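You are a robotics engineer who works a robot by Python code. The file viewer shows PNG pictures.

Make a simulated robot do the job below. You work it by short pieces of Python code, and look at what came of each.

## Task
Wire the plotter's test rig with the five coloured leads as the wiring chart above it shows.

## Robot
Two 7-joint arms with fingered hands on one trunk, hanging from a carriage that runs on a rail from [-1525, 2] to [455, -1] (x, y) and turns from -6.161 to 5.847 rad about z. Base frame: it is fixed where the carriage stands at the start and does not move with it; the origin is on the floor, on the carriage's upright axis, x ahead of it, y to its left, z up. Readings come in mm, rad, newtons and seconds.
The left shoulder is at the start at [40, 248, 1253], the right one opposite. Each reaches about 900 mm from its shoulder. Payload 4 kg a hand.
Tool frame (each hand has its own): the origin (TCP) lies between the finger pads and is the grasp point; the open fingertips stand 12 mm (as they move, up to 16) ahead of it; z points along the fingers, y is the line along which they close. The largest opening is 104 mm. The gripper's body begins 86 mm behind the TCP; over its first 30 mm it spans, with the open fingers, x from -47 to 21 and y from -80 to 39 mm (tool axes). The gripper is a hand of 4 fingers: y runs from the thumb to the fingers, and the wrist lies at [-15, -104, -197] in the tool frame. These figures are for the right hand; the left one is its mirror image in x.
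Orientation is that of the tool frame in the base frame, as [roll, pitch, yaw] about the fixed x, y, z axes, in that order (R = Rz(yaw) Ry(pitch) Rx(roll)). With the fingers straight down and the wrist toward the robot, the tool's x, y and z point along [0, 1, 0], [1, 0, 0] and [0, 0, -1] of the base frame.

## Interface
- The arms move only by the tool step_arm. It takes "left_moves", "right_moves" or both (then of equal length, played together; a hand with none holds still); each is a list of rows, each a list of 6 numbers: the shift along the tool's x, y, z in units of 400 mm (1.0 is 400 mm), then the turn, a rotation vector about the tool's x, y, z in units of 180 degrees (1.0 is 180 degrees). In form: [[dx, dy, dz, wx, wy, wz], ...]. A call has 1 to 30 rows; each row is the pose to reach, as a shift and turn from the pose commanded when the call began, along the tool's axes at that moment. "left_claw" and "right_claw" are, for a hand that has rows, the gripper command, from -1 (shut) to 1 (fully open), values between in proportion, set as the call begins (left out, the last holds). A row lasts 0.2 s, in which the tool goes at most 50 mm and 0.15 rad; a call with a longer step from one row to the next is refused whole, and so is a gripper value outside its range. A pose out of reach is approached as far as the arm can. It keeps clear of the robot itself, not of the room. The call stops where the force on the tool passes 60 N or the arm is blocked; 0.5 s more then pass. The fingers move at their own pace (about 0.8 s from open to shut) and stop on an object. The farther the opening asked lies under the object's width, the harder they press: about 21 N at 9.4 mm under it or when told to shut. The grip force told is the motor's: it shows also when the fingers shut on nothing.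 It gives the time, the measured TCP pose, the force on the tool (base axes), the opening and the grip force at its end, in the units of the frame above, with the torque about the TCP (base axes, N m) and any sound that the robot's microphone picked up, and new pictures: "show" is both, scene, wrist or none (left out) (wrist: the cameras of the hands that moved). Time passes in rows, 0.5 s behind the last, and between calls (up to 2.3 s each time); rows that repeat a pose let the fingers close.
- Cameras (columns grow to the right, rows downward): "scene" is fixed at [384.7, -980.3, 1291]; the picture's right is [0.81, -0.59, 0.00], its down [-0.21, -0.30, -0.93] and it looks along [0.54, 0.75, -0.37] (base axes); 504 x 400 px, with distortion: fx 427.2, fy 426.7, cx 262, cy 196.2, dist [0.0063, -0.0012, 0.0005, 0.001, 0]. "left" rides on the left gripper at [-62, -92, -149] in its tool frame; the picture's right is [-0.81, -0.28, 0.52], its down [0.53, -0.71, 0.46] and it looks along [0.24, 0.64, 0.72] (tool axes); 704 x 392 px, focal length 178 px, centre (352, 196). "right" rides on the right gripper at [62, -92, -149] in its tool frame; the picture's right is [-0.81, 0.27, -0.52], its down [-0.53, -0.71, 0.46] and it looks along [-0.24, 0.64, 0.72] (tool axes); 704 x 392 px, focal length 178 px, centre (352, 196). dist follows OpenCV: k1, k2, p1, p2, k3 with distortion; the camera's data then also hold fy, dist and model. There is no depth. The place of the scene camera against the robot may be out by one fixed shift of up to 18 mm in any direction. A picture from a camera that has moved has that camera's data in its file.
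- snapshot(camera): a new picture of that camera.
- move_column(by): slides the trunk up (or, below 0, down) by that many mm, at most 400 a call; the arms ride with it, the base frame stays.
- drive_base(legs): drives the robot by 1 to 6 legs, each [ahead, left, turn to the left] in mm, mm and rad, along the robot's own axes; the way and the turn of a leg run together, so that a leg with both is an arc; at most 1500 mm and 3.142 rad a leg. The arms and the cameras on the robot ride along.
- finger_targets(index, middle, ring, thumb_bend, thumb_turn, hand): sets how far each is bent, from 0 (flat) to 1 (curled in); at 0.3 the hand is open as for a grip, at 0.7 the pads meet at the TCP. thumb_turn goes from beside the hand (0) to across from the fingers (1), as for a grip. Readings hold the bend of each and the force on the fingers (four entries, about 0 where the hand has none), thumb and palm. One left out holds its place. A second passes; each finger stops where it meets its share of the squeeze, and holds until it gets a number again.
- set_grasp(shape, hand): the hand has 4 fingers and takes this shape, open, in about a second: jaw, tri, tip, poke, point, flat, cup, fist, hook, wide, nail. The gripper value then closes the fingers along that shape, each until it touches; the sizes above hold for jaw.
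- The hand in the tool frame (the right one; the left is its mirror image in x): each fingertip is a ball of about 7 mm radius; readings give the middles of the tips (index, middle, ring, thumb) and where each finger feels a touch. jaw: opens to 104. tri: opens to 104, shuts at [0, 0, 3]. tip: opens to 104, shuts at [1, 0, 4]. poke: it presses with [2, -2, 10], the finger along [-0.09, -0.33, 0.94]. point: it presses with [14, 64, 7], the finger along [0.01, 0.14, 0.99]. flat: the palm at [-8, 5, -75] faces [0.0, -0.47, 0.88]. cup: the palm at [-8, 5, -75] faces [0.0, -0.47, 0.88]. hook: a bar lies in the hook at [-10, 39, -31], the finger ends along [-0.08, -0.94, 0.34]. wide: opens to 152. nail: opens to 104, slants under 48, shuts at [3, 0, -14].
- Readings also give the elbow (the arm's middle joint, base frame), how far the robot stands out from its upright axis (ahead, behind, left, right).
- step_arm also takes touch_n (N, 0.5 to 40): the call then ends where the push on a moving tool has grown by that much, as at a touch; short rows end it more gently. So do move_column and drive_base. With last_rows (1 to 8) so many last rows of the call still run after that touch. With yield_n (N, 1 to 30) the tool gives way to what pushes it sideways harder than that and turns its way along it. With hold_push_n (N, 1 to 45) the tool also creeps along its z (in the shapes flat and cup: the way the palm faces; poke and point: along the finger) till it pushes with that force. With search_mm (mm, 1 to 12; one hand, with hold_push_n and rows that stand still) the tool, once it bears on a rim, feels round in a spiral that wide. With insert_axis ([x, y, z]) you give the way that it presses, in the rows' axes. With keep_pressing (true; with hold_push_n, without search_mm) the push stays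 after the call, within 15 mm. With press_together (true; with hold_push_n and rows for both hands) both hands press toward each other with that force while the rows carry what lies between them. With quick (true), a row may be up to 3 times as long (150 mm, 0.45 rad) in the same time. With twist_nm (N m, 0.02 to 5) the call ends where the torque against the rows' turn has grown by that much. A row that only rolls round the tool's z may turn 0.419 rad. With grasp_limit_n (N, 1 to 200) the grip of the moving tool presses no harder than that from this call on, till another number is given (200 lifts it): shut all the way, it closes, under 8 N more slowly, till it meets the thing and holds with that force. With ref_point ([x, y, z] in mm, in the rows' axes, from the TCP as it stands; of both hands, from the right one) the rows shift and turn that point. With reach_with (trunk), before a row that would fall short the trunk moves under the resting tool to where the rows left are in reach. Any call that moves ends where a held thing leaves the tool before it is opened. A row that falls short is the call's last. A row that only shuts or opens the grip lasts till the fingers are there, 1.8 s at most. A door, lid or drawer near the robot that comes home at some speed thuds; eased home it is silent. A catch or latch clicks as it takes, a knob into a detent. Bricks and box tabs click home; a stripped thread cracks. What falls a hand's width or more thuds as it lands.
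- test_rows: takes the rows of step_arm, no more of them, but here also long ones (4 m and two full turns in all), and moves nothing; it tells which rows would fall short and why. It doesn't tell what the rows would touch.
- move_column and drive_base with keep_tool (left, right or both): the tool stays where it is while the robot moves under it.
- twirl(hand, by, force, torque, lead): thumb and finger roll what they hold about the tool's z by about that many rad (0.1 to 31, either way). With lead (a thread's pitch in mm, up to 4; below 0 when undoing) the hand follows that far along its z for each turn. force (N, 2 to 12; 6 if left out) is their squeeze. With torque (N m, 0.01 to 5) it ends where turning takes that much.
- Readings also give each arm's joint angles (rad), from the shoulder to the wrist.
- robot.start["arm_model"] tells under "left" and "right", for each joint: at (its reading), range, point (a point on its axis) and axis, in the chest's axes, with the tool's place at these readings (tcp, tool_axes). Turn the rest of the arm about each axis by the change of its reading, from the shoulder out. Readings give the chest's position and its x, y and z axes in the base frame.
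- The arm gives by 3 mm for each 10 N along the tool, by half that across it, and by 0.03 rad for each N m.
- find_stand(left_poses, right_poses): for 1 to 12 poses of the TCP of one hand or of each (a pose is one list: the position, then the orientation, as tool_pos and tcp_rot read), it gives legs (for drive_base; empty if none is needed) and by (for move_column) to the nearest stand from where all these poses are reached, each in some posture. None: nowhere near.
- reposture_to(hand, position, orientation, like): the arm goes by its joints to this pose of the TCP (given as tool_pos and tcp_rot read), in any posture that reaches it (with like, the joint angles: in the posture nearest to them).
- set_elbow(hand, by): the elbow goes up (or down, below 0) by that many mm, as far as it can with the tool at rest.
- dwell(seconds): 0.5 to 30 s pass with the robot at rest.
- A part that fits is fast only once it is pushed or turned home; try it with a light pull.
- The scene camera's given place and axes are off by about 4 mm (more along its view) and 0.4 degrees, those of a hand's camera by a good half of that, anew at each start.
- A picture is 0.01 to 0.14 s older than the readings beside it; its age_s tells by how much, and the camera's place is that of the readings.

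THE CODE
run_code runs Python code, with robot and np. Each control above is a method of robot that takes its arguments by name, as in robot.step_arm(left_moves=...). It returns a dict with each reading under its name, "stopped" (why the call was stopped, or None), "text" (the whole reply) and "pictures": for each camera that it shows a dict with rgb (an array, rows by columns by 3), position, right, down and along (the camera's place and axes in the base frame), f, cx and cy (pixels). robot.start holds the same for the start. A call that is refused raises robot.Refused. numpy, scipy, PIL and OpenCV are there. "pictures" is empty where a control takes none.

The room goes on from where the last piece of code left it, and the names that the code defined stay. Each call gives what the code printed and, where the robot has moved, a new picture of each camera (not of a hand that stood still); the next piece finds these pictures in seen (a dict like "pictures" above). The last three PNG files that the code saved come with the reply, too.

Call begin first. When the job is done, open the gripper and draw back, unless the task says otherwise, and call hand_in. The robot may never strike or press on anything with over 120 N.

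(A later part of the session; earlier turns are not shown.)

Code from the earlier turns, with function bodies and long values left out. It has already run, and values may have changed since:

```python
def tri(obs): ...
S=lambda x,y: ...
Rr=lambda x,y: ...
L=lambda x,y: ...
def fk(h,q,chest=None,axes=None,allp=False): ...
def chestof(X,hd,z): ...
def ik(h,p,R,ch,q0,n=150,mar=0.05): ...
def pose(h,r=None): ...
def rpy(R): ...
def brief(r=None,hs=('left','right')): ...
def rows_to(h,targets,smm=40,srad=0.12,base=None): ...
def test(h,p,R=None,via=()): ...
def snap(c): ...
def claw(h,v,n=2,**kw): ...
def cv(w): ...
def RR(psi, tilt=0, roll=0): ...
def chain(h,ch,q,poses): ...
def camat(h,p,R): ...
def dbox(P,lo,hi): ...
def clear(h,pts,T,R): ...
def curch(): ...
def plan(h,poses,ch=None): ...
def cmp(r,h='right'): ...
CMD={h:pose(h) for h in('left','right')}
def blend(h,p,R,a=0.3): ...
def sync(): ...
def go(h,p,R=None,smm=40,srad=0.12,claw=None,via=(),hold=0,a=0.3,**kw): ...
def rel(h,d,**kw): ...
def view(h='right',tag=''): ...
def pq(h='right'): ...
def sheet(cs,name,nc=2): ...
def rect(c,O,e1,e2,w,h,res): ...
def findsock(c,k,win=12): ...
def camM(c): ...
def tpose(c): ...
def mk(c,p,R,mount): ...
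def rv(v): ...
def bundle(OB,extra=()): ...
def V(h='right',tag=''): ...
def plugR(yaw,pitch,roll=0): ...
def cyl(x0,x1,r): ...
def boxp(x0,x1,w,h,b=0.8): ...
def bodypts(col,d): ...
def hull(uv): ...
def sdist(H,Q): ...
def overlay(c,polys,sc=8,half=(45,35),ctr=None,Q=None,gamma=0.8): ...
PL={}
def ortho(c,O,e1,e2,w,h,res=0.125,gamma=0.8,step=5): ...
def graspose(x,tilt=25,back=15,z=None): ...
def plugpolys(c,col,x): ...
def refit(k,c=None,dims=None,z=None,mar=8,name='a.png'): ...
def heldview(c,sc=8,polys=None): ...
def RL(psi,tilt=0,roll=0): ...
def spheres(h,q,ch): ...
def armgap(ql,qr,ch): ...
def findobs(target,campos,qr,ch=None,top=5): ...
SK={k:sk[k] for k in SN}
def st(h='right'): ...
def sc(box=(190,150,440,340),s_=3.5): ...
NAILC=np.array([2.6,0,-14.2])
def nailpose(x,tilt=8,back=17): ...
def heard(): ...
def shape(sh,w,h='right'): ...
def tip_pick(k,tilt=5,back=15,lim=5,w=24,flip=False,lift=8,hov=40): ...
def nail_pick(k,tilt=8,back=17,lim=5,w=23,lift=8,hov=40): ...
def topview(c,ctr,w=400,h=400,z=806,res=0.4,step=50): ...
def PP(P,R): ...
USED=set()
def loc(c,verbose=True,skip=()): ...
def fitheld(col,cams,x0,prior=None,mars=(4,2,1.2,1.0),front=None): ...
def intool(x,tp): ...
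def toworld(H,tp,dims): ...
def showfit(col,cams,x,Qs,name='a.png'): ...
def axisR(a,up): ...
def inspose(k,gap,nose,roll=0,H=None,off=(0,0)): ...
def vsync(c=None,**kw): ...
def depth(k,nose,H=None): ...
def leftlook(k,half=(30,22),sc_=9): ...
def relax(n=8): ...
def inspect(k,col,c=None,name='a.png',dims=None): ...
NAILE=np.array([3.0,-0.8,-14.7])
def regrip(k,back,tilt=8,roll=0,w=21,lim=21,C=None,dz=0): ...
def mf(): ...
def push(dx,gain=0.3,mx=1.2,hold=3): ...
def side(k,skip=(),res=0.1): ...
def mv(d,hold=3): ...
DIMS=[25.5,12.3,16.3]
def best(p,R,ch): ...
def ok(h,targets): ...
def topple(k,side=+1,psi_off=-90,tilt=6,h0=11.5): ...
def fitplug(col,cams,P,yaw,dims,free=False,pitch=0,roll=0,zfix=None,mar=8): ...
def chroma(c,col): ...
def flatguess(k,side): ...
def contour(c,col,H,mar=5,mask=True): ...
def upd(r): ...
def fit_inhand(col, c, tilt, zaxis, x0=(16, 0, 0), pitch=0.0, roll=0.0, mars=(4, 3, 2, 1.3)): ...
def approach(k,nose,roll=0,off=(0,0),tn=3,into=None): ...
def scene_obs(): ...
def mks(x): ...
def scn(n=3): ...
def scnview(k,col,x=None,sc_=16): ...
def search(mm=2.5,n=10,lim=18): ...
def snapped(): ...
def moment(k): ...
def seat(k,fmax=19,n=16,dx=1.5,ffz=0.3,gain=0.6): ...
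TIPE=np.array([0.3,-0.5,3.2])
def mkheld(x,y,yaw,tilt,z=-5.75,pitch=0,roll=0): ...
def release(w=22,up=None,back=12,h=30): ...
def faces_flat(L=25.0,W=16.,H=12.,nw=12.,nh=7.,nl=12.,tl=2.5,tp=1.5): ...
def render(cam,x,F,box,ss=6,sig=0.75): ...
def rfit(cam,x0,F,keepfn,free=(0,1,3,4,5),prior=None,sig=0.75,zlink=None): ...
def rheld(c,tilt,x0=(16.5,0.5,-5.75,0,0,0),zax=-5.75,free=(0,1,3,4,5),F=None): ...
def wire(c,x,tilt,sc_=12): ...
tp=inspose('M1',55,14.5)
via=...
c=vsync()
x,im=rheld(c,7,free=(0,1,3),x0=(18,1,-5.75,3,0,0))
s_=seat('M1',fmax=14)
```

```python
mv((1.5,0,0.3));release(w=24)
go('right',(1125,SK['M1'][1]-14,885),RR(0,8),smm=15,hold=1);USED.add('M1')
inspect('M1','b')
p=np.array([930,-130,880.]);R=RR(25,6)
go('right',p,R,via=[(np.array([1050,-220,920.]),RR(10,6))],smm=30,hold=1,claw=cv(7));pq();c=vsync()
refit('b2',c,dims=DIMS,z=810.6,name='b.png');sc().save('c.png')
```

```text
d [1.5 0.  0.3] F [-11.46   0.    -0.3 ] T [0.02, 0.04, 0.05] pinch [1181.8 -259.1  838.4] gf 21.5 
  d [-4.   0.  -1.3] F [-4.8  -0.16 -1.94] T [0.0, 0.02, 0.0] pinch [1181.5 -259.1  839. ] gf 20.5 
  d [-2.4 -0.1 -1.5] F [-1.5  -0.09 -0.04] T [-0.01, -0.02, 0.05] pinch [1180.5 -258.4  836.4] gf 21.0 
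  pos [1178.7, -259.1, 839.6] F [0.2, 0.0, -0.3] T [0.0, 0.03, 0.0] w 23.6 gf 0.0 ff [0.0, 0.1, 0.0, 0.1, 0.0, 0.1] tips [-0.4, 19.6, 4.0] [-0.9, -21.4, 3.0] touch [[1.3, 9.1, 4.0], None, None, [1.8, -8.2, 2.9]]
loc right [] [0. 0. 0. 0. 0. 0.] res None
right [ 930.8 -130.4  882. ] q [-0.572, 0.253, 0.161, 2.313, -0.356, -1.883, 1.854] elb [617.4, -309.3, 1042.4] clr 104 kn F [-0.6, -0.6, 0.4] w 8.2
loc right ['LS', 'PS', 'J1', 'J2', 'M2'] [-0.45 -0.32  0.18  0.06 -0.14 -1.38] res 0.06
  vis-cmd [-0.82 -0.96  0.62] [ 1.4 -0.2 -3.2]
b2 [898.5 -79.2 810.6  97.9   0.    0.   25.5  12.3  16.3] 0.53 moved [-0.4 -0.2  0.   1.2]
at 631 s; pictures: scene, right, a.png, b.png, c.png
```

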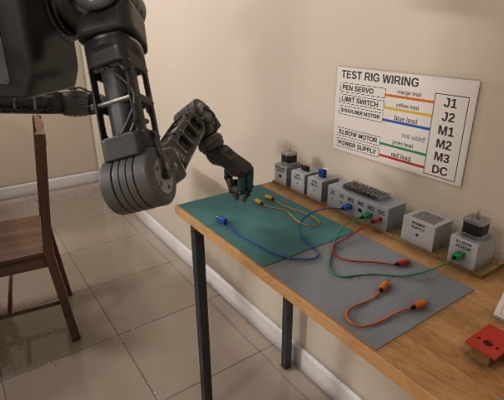

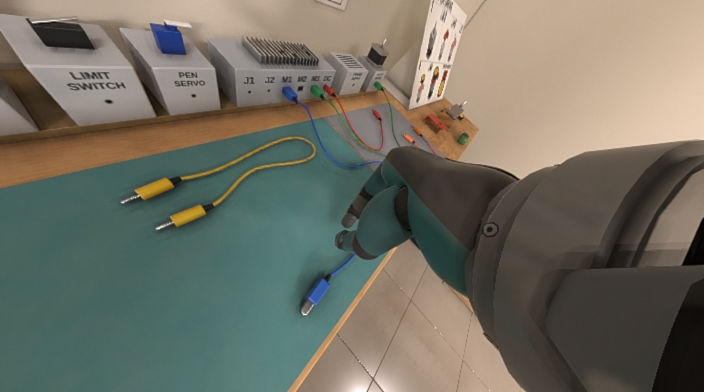

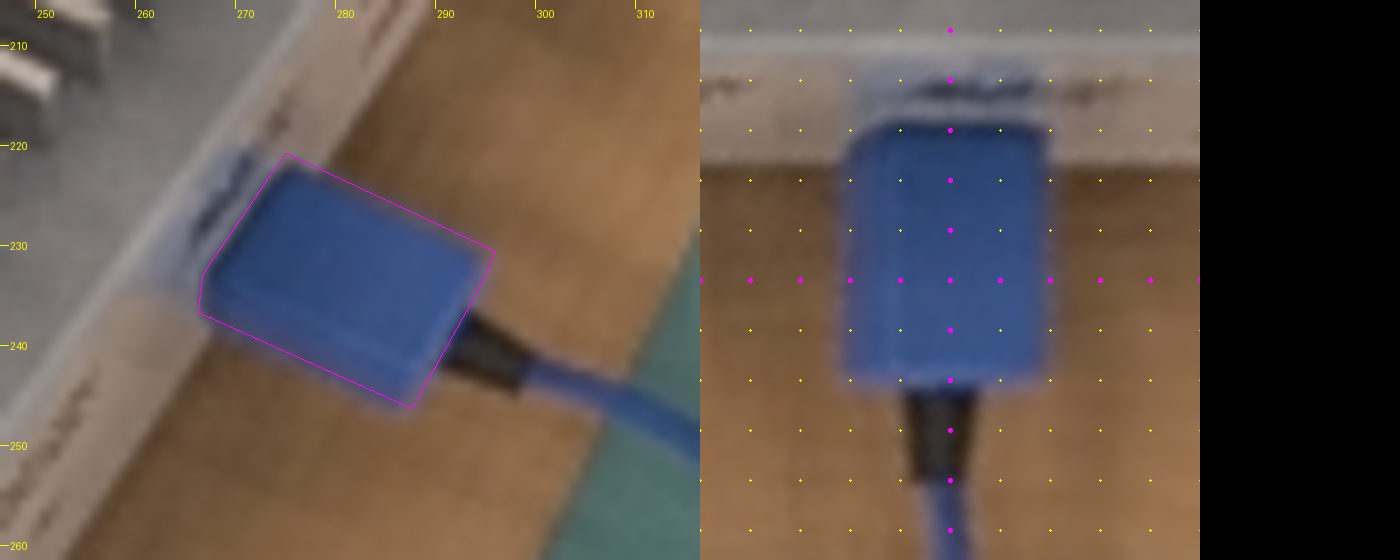

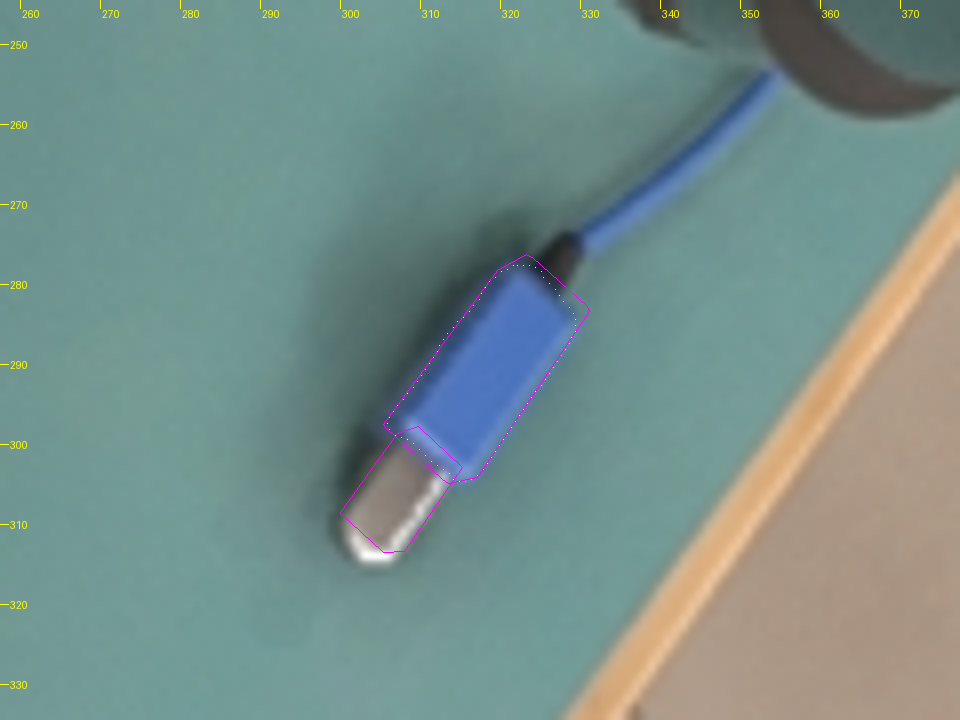

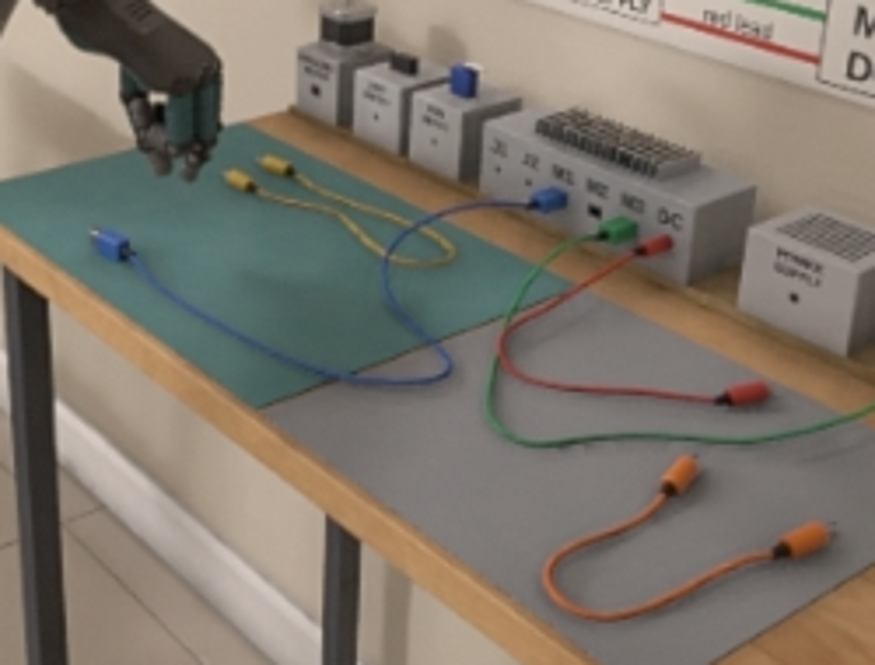

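```python
x=flatguess('b2',+1);p,R=graspose(x,7,16)
print(ok('right',[(p+[0,0,40],R),(p,R)]))
topple('b2',side=+1,psi_off=-90,tilt=4)
PL['b2']=flatguess('b2',+1)
p,R=graspose(PL['b2'],7,16)
go('right',p+[0,0,35],R,smm=30,srad=0.15,claw=cv(26),hold=1);pq()
c=V();x=refit('b2',c,name='b.png',mar=8)
```

```text
True
right [917.5 -89.3 828.5] q [-0.354, -0.01, 0.138, 2.061, -0.588, -1.943, 1.955] elb [595.1, -207.9, 1007.0] clr 52 kn F [-0.3, -0.9, 0.5] w 8.2
  pos [917.8, -89.9, 817.7] F [0.1, -0.3, 0.2] T [-0.02, -0.02, -0.01] w 8.2 gf 0.0 ff [0.0, 0.1, 0.0, 0.0, 0.0, 0.1] tips [1.8, 10.6, 4.0] [-0.5, -11.1, 2.9] touch [[1.3, 9.1, 4.0], None, None, [1.8, -8.2, 2.9]]
  pos [889.9, -92.4, 828.6] F [-0.3, 0.2, 0.0] T [0.01, -0.01, 0.02] w 8.2 gf 0.0 ff [0.0, 0.1, 0.1, 0.0, 0.1, 0.1] tips [1.8, 10.6, 4.0] [-0.5, -11.1, 2.9] touch [[1.3, 9.1, 4.0], None, None, [1.8, -8.2, 2.9]]
right [886.8 -97.9 851.3] q [-1.138, 0.674, 0.194, 2.393, -0.176, -0.885, 1.408] elb [651.9, -442.3, 1187.4] clr 74 kn F [0.9, 0.0, 0.4] w 26.3
b2 [883.9 -80.7 808.6  97.8   0.    0.   25.5  16.3  12.3] 0.7 moved [-0.4  0.4 -0.1 -0.1]
at 641 s; pictures: scene, right, b.png
```

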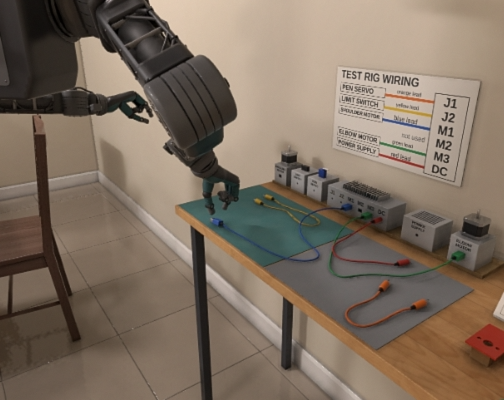

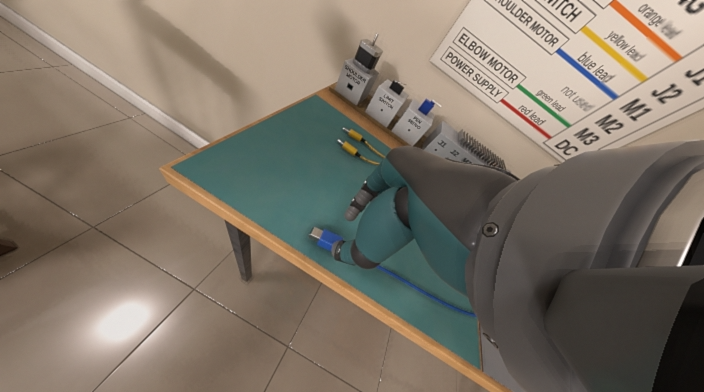

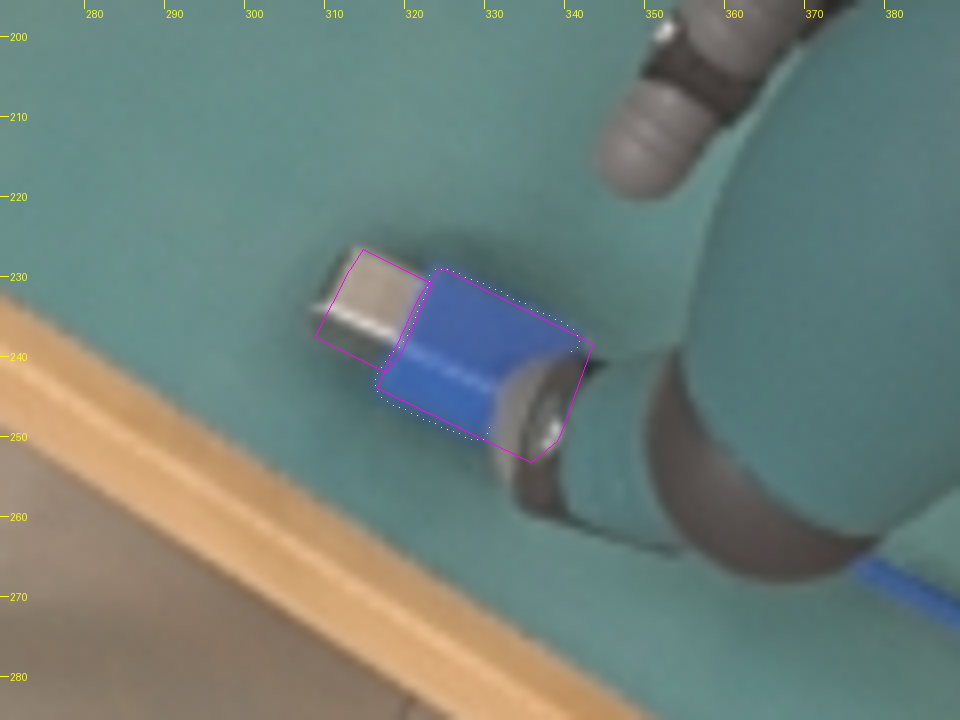

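```python
c0=tip_pick('b2',tilt=7,back=16,lim=6,w=26,lift=0,hov=15)
rel('right',(0,0,12),smm=4)
upd(robot.step_arm(right_moves=[[0]*6]*2,right_claw=-1,grasp_limit_n=11));st()
c=V();x,im=rheld(c,7,free=(0,1,3),x0=(17.5,0.5,-5.75,0,0,0));x2,im2=rheld(c,7,free=(0,1,3,5),x0=x)
sheet([overlay(c0,[],ctr=(338,224),sc=12,half=(26,19)),overlay(c,[],ctr=(338,224),sc=12,half=(26,19)),wire(c,x,7),wire(c,x2,7)],'a.png')
```

```text
right [886.8 -96.  821. ] q [-1.066, 0.637, 0.12, 2.307, -0.227, -0.853, 1.412] elb [647.0, -434.0, 1169.1] clr 45 kn F [-0.8, -0.6, 0.8] w 26.3
STOP stopped in row 7 (right hand): the force on the tool changed by as much as was asked; the commanded pose now lies on the row's line, as far along as the tool got
  pos [886.3, -96.5, 814.2] F [-0.2, 0.2, 4.1] T [0.0, 0.05, 0.0] w 12.9 gf 5.7 ff [5.9, 0.0, 0.0, 0.0, 9.1, 0.0] tips [0.2, 12.3, 3.3] [-0.9, -15.1, 3.1] touch [[1.4, 7.9, 3.0], None, None, [-1.6, -11.9, 6.8]]
  pos [887.2, -95.7, 824.0] F [-0.6, -0.3, -0.3] T [-0.01, 0.02, 0.03] w 11.5 gf 11.5 ff [9.9, 0.0, 0.0, 0.0, 9.9, 0.0] tips [2.1, 13.2, 3.6] [-0.1, -13.9, 4.0] touch [[2.1, 7.8, 2.5], None, None, [0.5, -9.1, 4.4]]
  rheld [18.4  0.4 -5.8  3.7  0.   0. ] rms 9.3 y at pinch -0.8 mid 0.4
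  rheld [18.4  0.4 -5.8  3.6  0.  -0.4] rms 9.1 y at pinch -0.8 mid 0.4
at 648 s; pictures: scene, right, a.png
```

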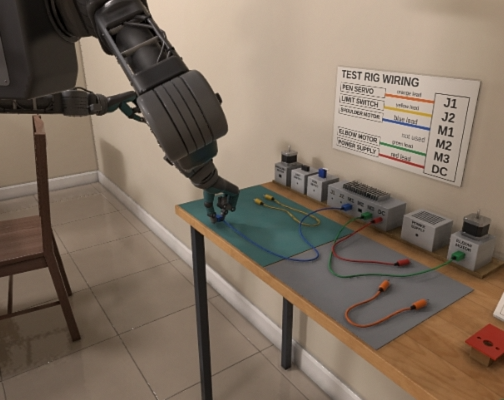

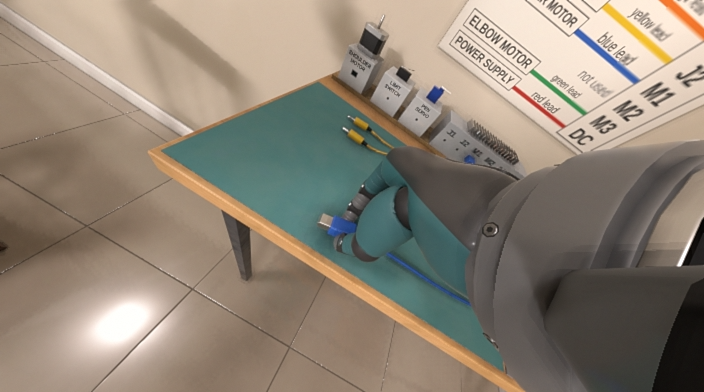

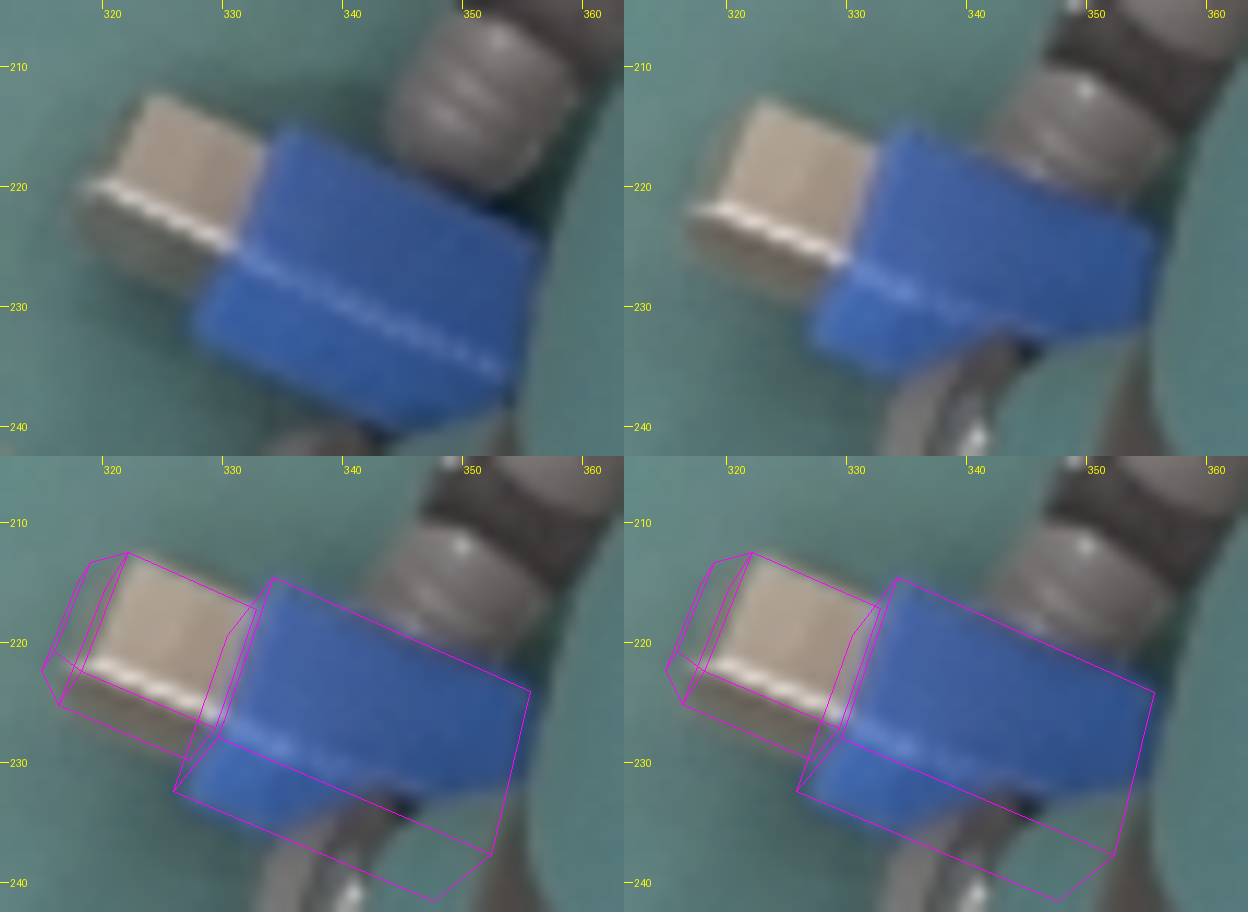

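```python
HELD=mkheld(17.8,0.4,0,7)
tp=inspose('SH',55,14.5)
via=[(np.array([900,-70,850.]),RR(92,7)),(np.array([930,10,858.]),RR(65,7)),(np.array([1000,48,860.]),RR(30,7)),(tp[0]+[-20,0,12],RR(5,7))]
good=ok('right',via+[tp,inspose('SH',-14,14.5)]);print(good)
if good:
    go('right',*tp,via=via,smm=18,srad=0.1,hold=1);st();heard();pq()
    c=vsync()
    x,im=rheld(c,7,free=(0,1,3),x0=(18,0.5,-5.75,0,0,0));x2,im2=rheld(c,7,free=(0,1,3,5),x0=x);H_,im2,v=fit_inhand('b',c,7,-5.75)
    sheet([wire(c,x,7),overlay(c,[],ctr=(338,224),sc=12,half=(26,19))],'a.png');sc().save('b.png')
```

```text
True
  pos [1109.7, 43.9, 840.8] F [-0.9, 0.3, 0.1] T [0.01, 0.01, 0.02] w 11.5 gf 11.1 ff [9.7, 0.1, 0.1, 0.1, 9.7, 0.0] tips [2.0, 12.0, 4.0] [2.3, -14.2, 3.2] touch [[1.9, 8.7, 2.2], None, None, [1.6, -8.6, 3.9]]
right [1109.7   43.9  840.8] q [0.398, 0.066, 0.168, 1.258, -0.63, -1.913, 2.084] elb [784.6, -54.3, 1030.3] clr 63 kn F [-0.9, 0.3, 0.1] w 11.5
loc right ['SH'] [ 0.31  0.32 -0.08  0.01  0.03  0.12] res 0.012
  vis-cmd [-0.52  0.48 -0.58] [-0.  -1.8 -0. ]
  rheld [19.  -1.1 -5.8 -1.5  0.   0. ] rms 6.2 y at pinch -0.6 mid 1.1
  rheld [19.  -1.1 -5.8 -0.6  0.   8.9] rms 5.8 y at pinch -0.9 mid 1.1
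  in hand [17.5 -1.1 -5.8  0.2  0.   0. ] mid y 1.1 axis y at pinch -1.2
at 653 s; pictures: scene, right, a.png, b.png
```

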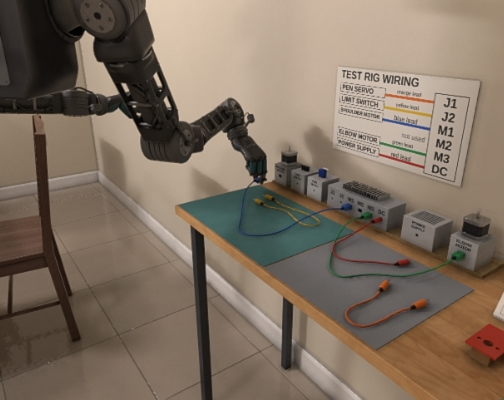

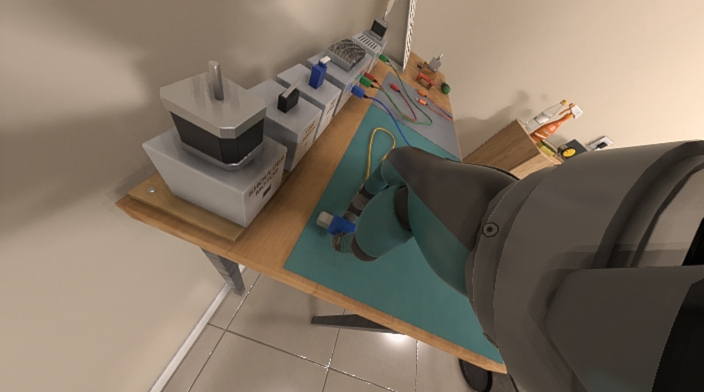

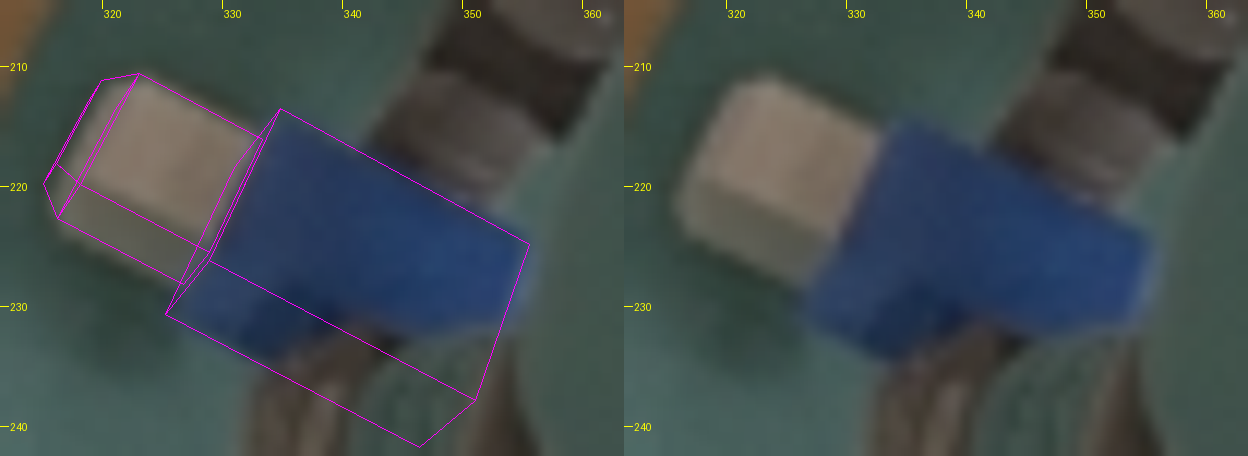

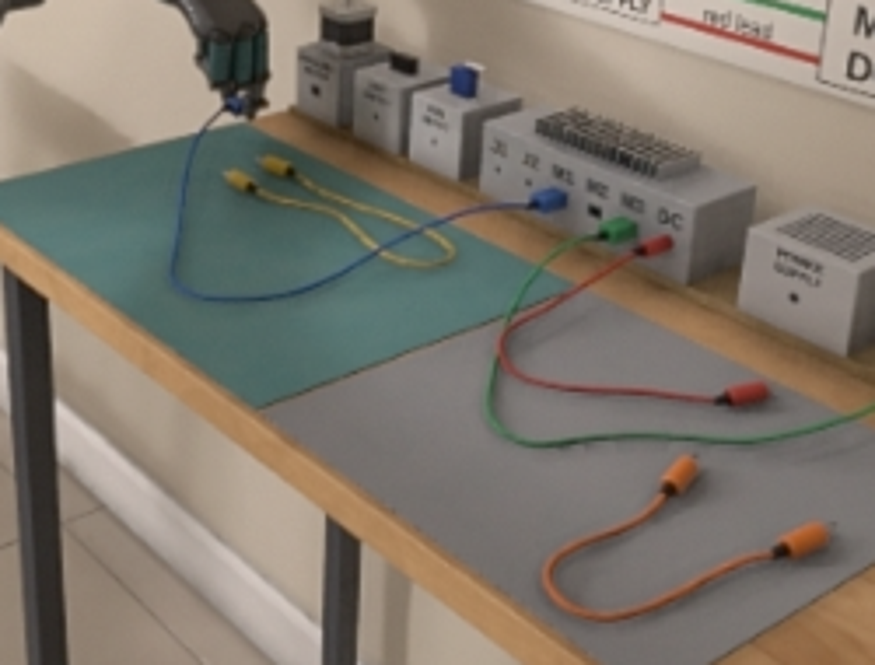

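```python
HELD=mkheld(18.0,-0.9,-0.7,7,roll=4)
approach('SH',14.5,off=(-0.5,0))
```

```text
tip rel socket [-1.5 -0.1  0.1]
STOP stopped in row 12 (right hand): the force on the tool changed by as much as was asked; the commanded pose now lies on the row's line, as far along as the tool got
  pos [1170.3, 42.8, 840.9] F [-0.8, -2.4, -0.1] T [0.0, 0.02, -0.04] w 11.6 gf 11.5 ff [11.2, 0.0, 0.1, 0.0, 9.6, 0.0] tips [0.9, 11.7, 3.9] [-0.2, -13.4, 2.4] touch [[1.2, 8.0, 3.4], None, None, [-0.1, -9.0, 3.2]]
  tip rel socket [ 5.7 -1.6 -1. ]
at 659 s; pictures: scene, right, a.png
```

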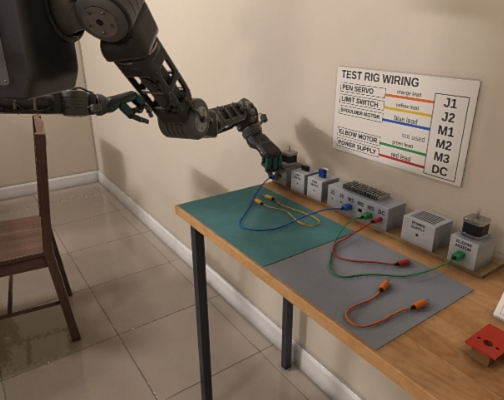

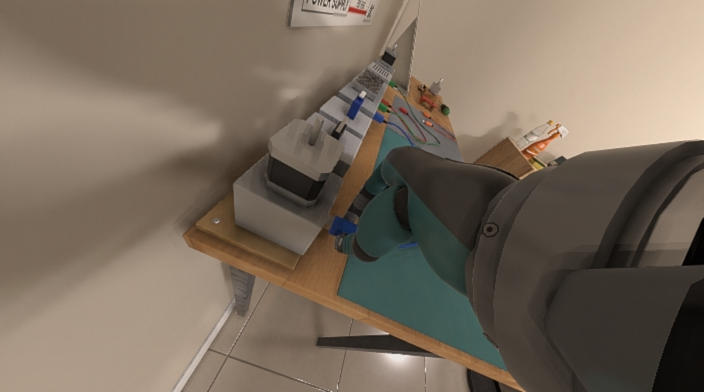

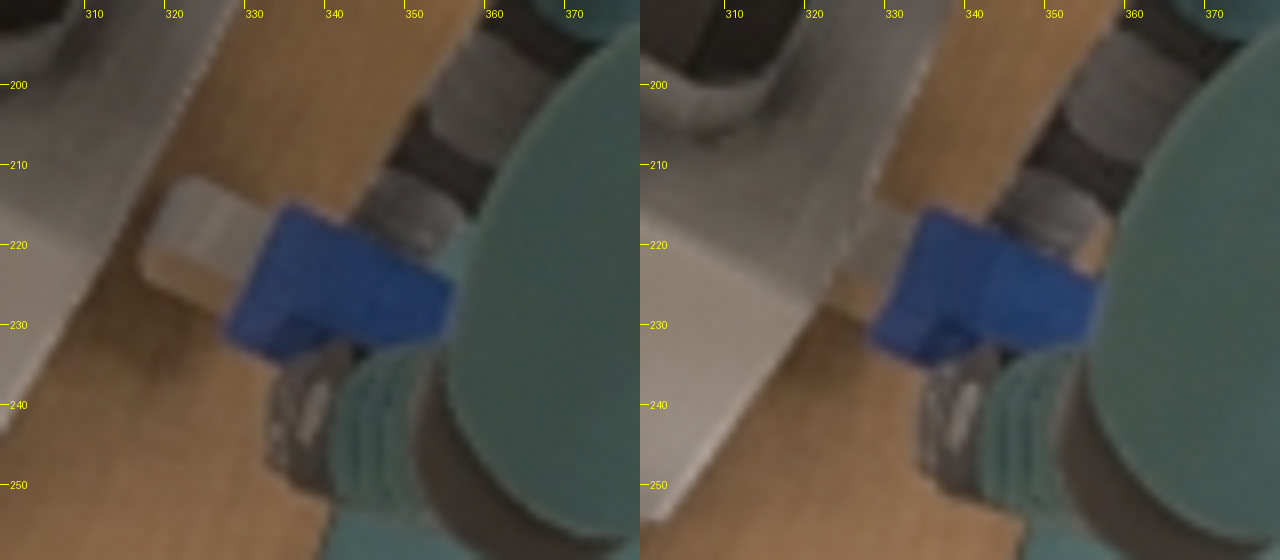

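```python
upd(robot.step_arm(right_moves=[[0]*6]*3))
s_=seat('SH',fmax=14);print(s_);depth('SH',14.5)
heldview(V()).save('a.png')
```

```text
M [-22.  22.]  d [ 1.5 -0.2 -0.2] F [-2.81 -1.27 -0.11] T [0.0, -0.01, -0.02] pinch [1170.6   44.   836.2] gf 21.3 
 M [-25.  21.]  d [ 1.5 -0.2 -0.2] F [-4.78 -1.83  0.75] T [-0.02, 0.01, -0.03] pinch [1172.8   44.1  837.4] gf 21.5 
 M [ 8. 25.]  d [ 1.5 -0.2  0.4] F [-5.22 -1.63  0.2 ] T [-0.03, 0.02, -0.02] pinch [1173.4   43.6  837.8] gf 20.6 
 M [ 0. 26.]  d [ 1.5 -0.2  0.3] F [-6.86 -2.    0.04] T [0.02, 0.01, -0.04] pinch [1173.3   43.1  837.4] gf 21.1 
 M [-20.  13.]  d [ 1.5 -0.1  0.1] F [-6.41 -1.05 -0.09] T [0.0, -0.01, -0.03] pinch [1175.6   42.3  837. ] gf 21.1 
 M [-39.  -8.]  d [ 1.5  0.1 -0.1] F [-7.31 -1.51 -0.12] T [0.01, 0.01, -0.02] pinch [1175.7   45.1  837.5] gf 20.9 
 M [-28.  31.]  d [ 1.5 -0.3  0. ] F [-8.82 -0.98 -0.22] T [-0.04, 0.02, 0.0] pinch [1176.7   44.9  837.3] gf 21.2 
 M [-28.  37.]  d [ 1.5 -0.4  0. ] F [-10.56  -1.3    0.7 ] T [-0.04, 0.01, -0.03] pinch [1178.    42.6  835.9] gf 20.8 
 M [ -4. -10.]  d [1.5 0.1 0.3] F [-11.62  -1.09   0.64] T [-0.02, 0.01, 0.0] pinch [1177.8   43.5  837.1] gf 21.4 
 M [-21.  27.]  d [ 1.5 -0.3  0.1] F [-9.49 -0.21 -0.52] T [-0.03, -0.03, 0.03] pinch [1181.2   43.   836. ] gf 20.8 
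  !! heard: snap
True
  tip rel socket [15.7 -1.7 -3. ]
at 671 s; pictures: scene, right, a.png
```

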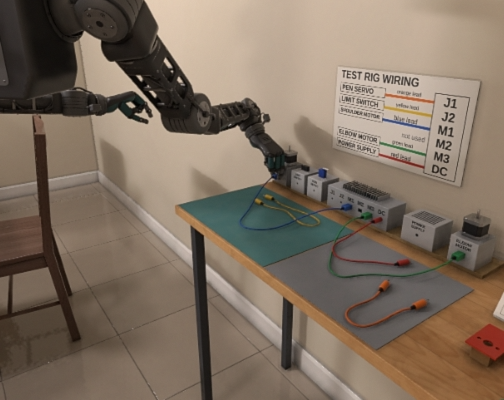

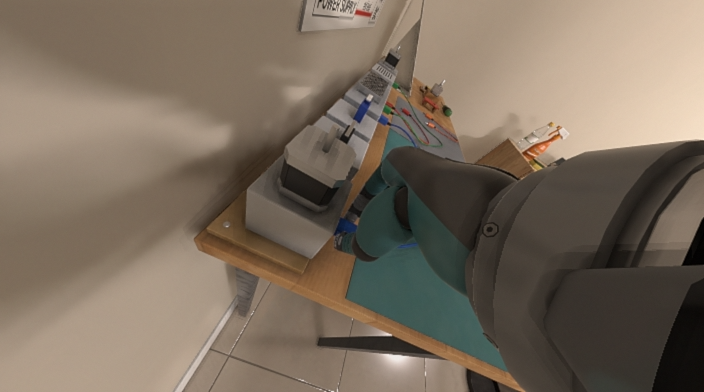

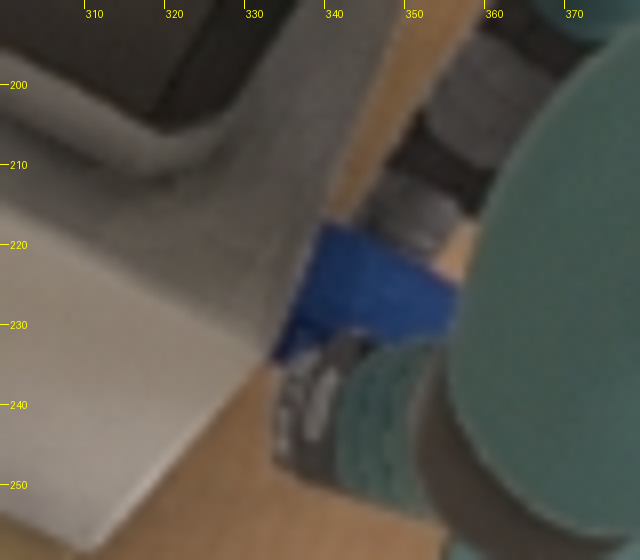

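```python
mv((1.5,0,0.3));release(w=24)
go('right',(1125,SK['SH'][1]-14,885),RR(0,8),smm=15,hold=1);USED.add('SH')
inspect('SH','b')
p=np.array([1030,-150,930.]);R=RR(25,6)
print(ok('right',[(p,R)]))
go('right',p,R,smm=30,hold=1);pq();c=vsync()
refit('y1',c,z=808.7,name=None);refit('y2',c,z=808.7,name=None)
topview(c,(1060,-110),w=460,h=300,res=0.4).save('b.png');sc().save('c.png')
```

```text
d [1.5 0.  0.3] F [-10.19   0.1   -0.92] T [-0.03, -0.01, -0.03] pinch [1181.6   43.1  836.7] gf 21.0 
  d [-4.   0.  -1.6] F [-4.99 -0.47 -0.8 ] T [0.0, 0.03, -0.04] pinch [1181.5   43.   836.5] gf 20.9 
  d [-2.5 -0.2 -1.1] F [-3.11  0.22  0.98] T [-0.02, -0.03, 0.0] pinch [1181.2   42.8  836.3] gf 21.2 
  d [-1.6  0.1 -0.1] F [ 0.58  1.15 -0.65] T [0.01, 0.0, 0.05] pinch [1181.6   44.1  836.2] gf 21.2 
  pos [1179.1, 41.8, 839.9] F [0.2, -0.8, 0.4] T [0.02, -0.03, -0.02] w 26.8 gf 0.0 ff [0.0, 0.0, 0.0, 0.0, 0.0, 0.0] tips [-0.4, 19.5, 5.2] [0.1, -19.9, 2.5] touch [[1.2, 8.2, 3.3], None, None, [0.9, -8.8, 3.7]]
loc right [] [0. 0. 0. 0. 0. 0.] res None
True
right [1030.5 -148.9  930.5] q [-0.278, 0.209, 0.405, 2.192, -0.375, -1.906, 1.487] elb [668.7, -242.7, 1005.9] clr 153 kn F [-0.8, 0.2, -0.5] w 26.8
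loc right ['LS', 'PS', 'J1', 'J2'] [-0.31 -0.25  0.54  0.33 -0.21 -1.66] res 0.048
  vis-cmd [-0.93 -0.32  0.73] [ 0.4 -0.2 -3.7]
y1 [1096.6  -17.5  808.7   98.2    0.     0.    26.3   12.6   12.6] 0.52 moved [ 0.1 -0.1  0.1 -0.5]
y2 [1054.5  -26.2  808.7   89.3    0.     0.    26.3   12.6   12.6] 0.79 moved [-2.4 -3.7  0.9 -9.1]
at 682 s; pictures: scene, right, a.png, b.png, c.png
```

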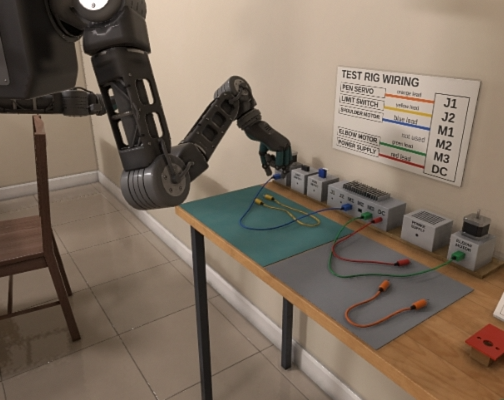

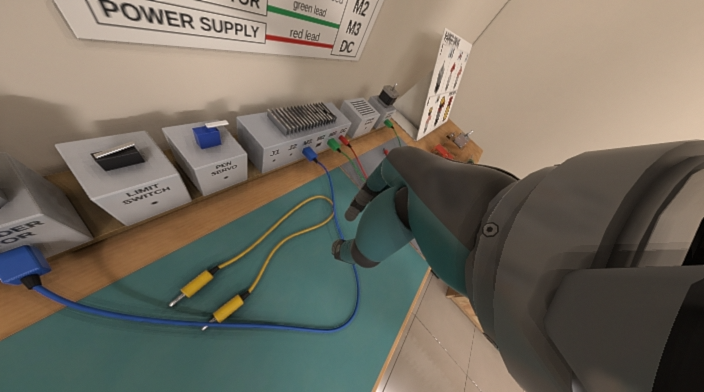

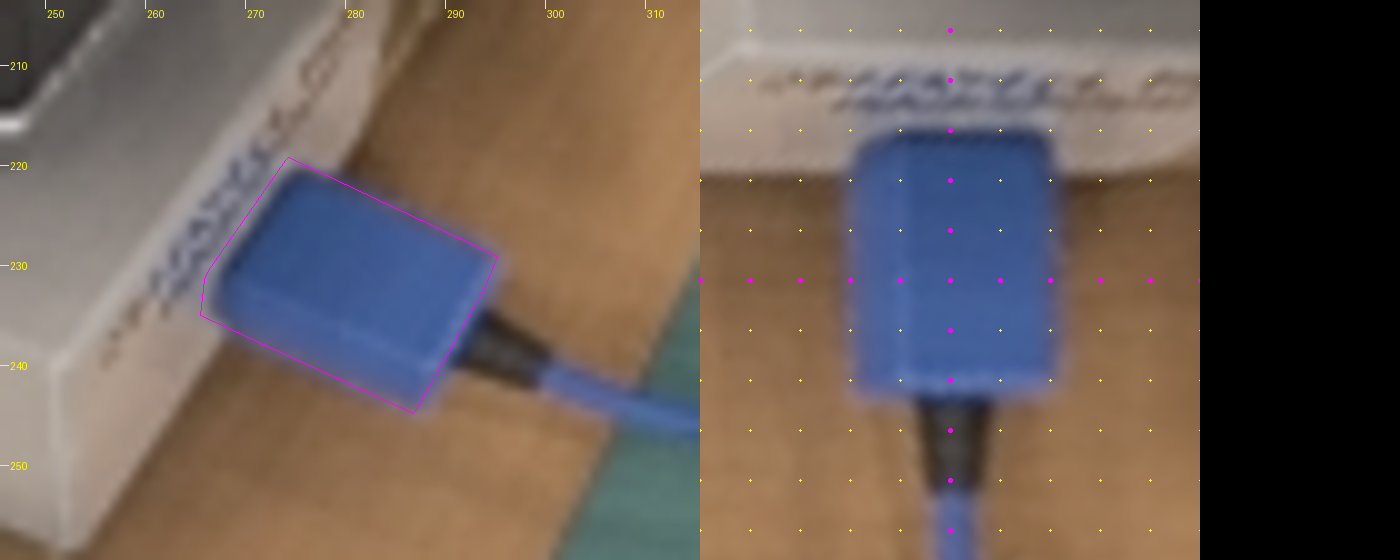

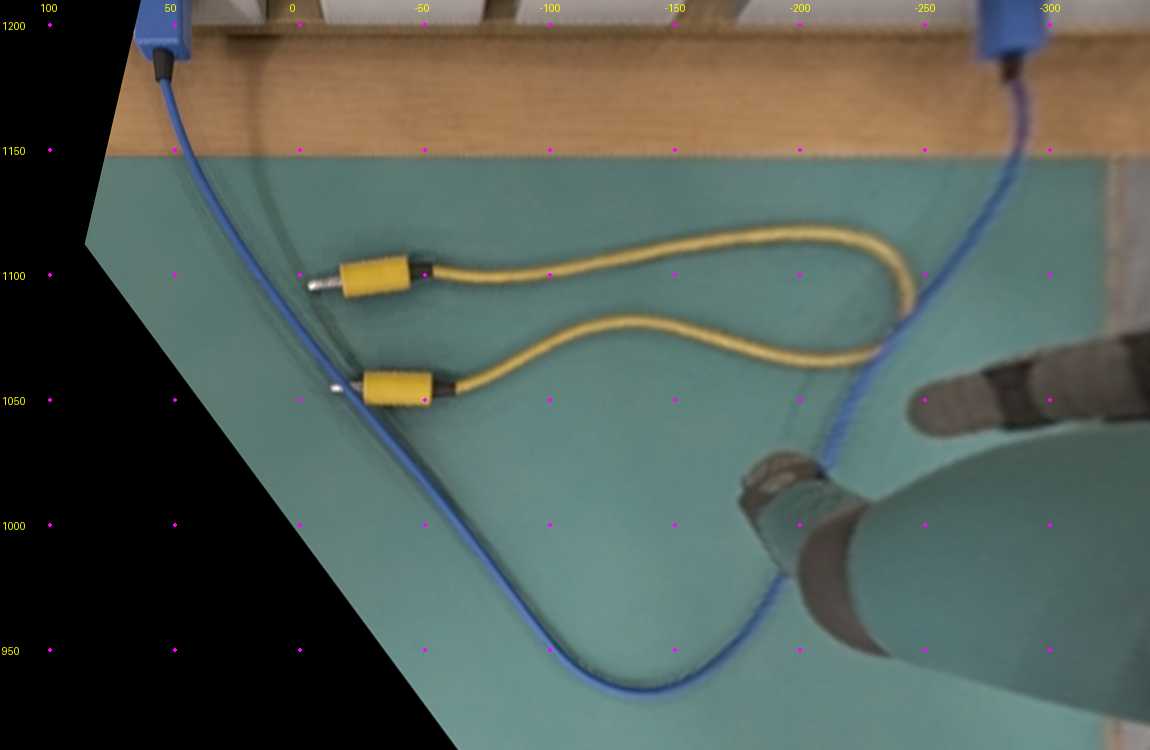

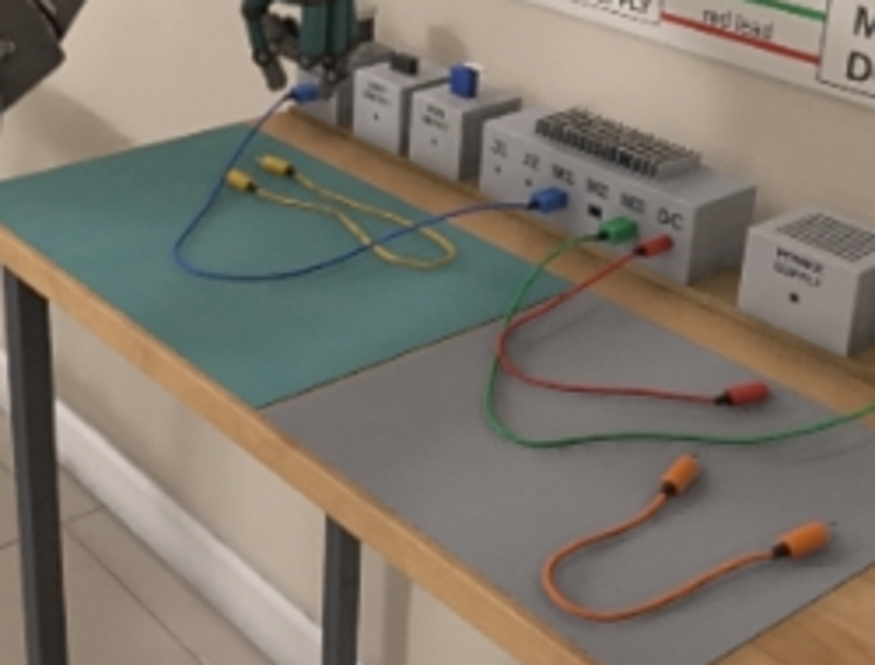

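```python
print(NAILC,NAILE,TIPE)
for k in ('J2','J1'):
  for tilt in (8,15):
    for roll in (-20,-28):
        R=RR(0,tilt,roll);ps=[(SK[k]+[-b,0,0]-R@NAILE,R) for b in (85,17)]
        cam=ps[1][0]+R@np.array([62,-92,-149]);wr=ps[1][0]+R@np.array([-15,-104,-197])
        print(k,tilt,roll,'cam',cam.round(0),'wrist',wr.round(0),end=' ')
        o=ok('right',ps);print(o)
        if not o: print('   ',plan('right',ps))
```

```text
[  2.6   0.  -14.2] [  3.   -0.8 -14.7] [ 0.3 -0.5  3.2]
J2 8 -20 cam [1220.  -92.  938.] wrist [1137.  -68.  968.] True
J2 8 -28 cam [1220.  -79.  918.] wrist [1137.  -51.  945.] True
J2 15 -20 cam [1202.  -90.  941.] wrist [1115.  -70.  962.] True
J2 15 -28 cam [1202.  -77.  921.] wrist [1115.  -54.  939.] True
J1 8 -20 cam [1220.  -58.  938.] wrist [1137.  -34.  968.] True
J1 8 -28 cam [1220.  -45.  918.] wrist [1137.  -17.  945.] True
J1 15 -20 cam [1202.  -56.  941.] wrist [1115.  -36.  962.] True
J1 15 -28 cam [1202.  -43.  921.] wrist [1115.  -20.  939.] True
at 682 s; pictures: scene
```

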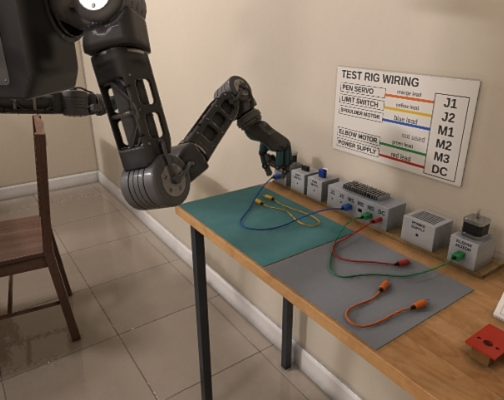

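```python
x=PL['y2'];p,R=graspose(x,5,17)
assert ok('right',[(p+[0,0,50],R),(p,R)])
go('right',p+[0,0,40],R,smm=30,srad=0.15,claw=cv(20),hold=1);pq()
c=V();refit('y2',c,z=808.7,name='a.png',mar=5)
c0=tip_pick('y2',tilt=5,back=17,lim=4,w=20,lift=0,hov=25)
rel('right',(0,0,4),smm=2)
xn=PL['y2'].copy();xn[:2]=[1028,-78];xn[3]=105
p,R=graspose(xn,5,17)
z0=CMD['right'][0][2]
go('right',np.r_[p[:2],z0],R,via=[(CMD['right'][0]+[-4,-22,0],CMD['right'][1])],smm=8,a=0);st()
rel('right',(0,0,-3),smm=2);claw('right',cv(22),3);rel('right',(0,0,45),smm=12,hold=1)
PL['y2']=xn;c=V();refit('y2',c,z=808.7,name='b.png',mar=10);sc().save('c.png')
```

```text
right [1055.8  -42.5  852.6] q [-0.445, 0.494, 0.22, 2.039, 0.084, -1.164, 0.953] elb [704.0, -325.1, 1050.9] clr 76 kn F [-0.4, -0.3, 0.5] w 22.2
y2 [1054.5  -25.4  808.7   87.     0.     0.    26.3   12.6   12.6] 0.61 moved [ 0.   0.7  0.  -2.4]
right [1054.7  -42.1  822.2] q [-0.422, 0.445, 0.183, 1.958, 0.007, -1.114, 0.995] elb [694.9, -310.3, 1044.9] clr 43 kn F [0.1, -0.8, 1.2] w 22.3
STOP stopped in row 8 (right hand): the force on the tool changed by as much as was asked; the commanded pose now lies on the row's line, as far along as the tool got
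  pos [1054.4, -43.1, 814.7] F [-1.5, -0.4, 2.6] T [-0.02, 0.0, -0.01] w 7.3 gf 3.7 ff [5.5, 0.1, 0.0, 0.0, 5.4, 0.0] tips [1.1, 10.2, 3.7] [-0.9, -12.4, 2.8] touch [[1.0, 7.4, 6.8], None, None, [0.1, -7.5, 5.4]]
  pos [1033.5, -95.0, 816.3] F [0.5, 0.1, -0.5] T [0.01, -0.03, 0.03] w 7.4 gf 3.5 ff [3.9, 0.0, 0.0, 0.0, 3.9, 0.1] tips [1.2, 11.1, 4.1] [-0.9, -12.4, 2.8] touch [[0.4, 5.3, 4.8], None, None, [-0.5, -6.3, 4.4]]
y2 [1026.2  -76.7  808.7  113.3    0.     0.    26.3   12.6   12.6] 0.4 moved [-1.8  1.3  0.   8.3]
at 696 s; pictures: scene, right, a.png, b.png, c.png
```

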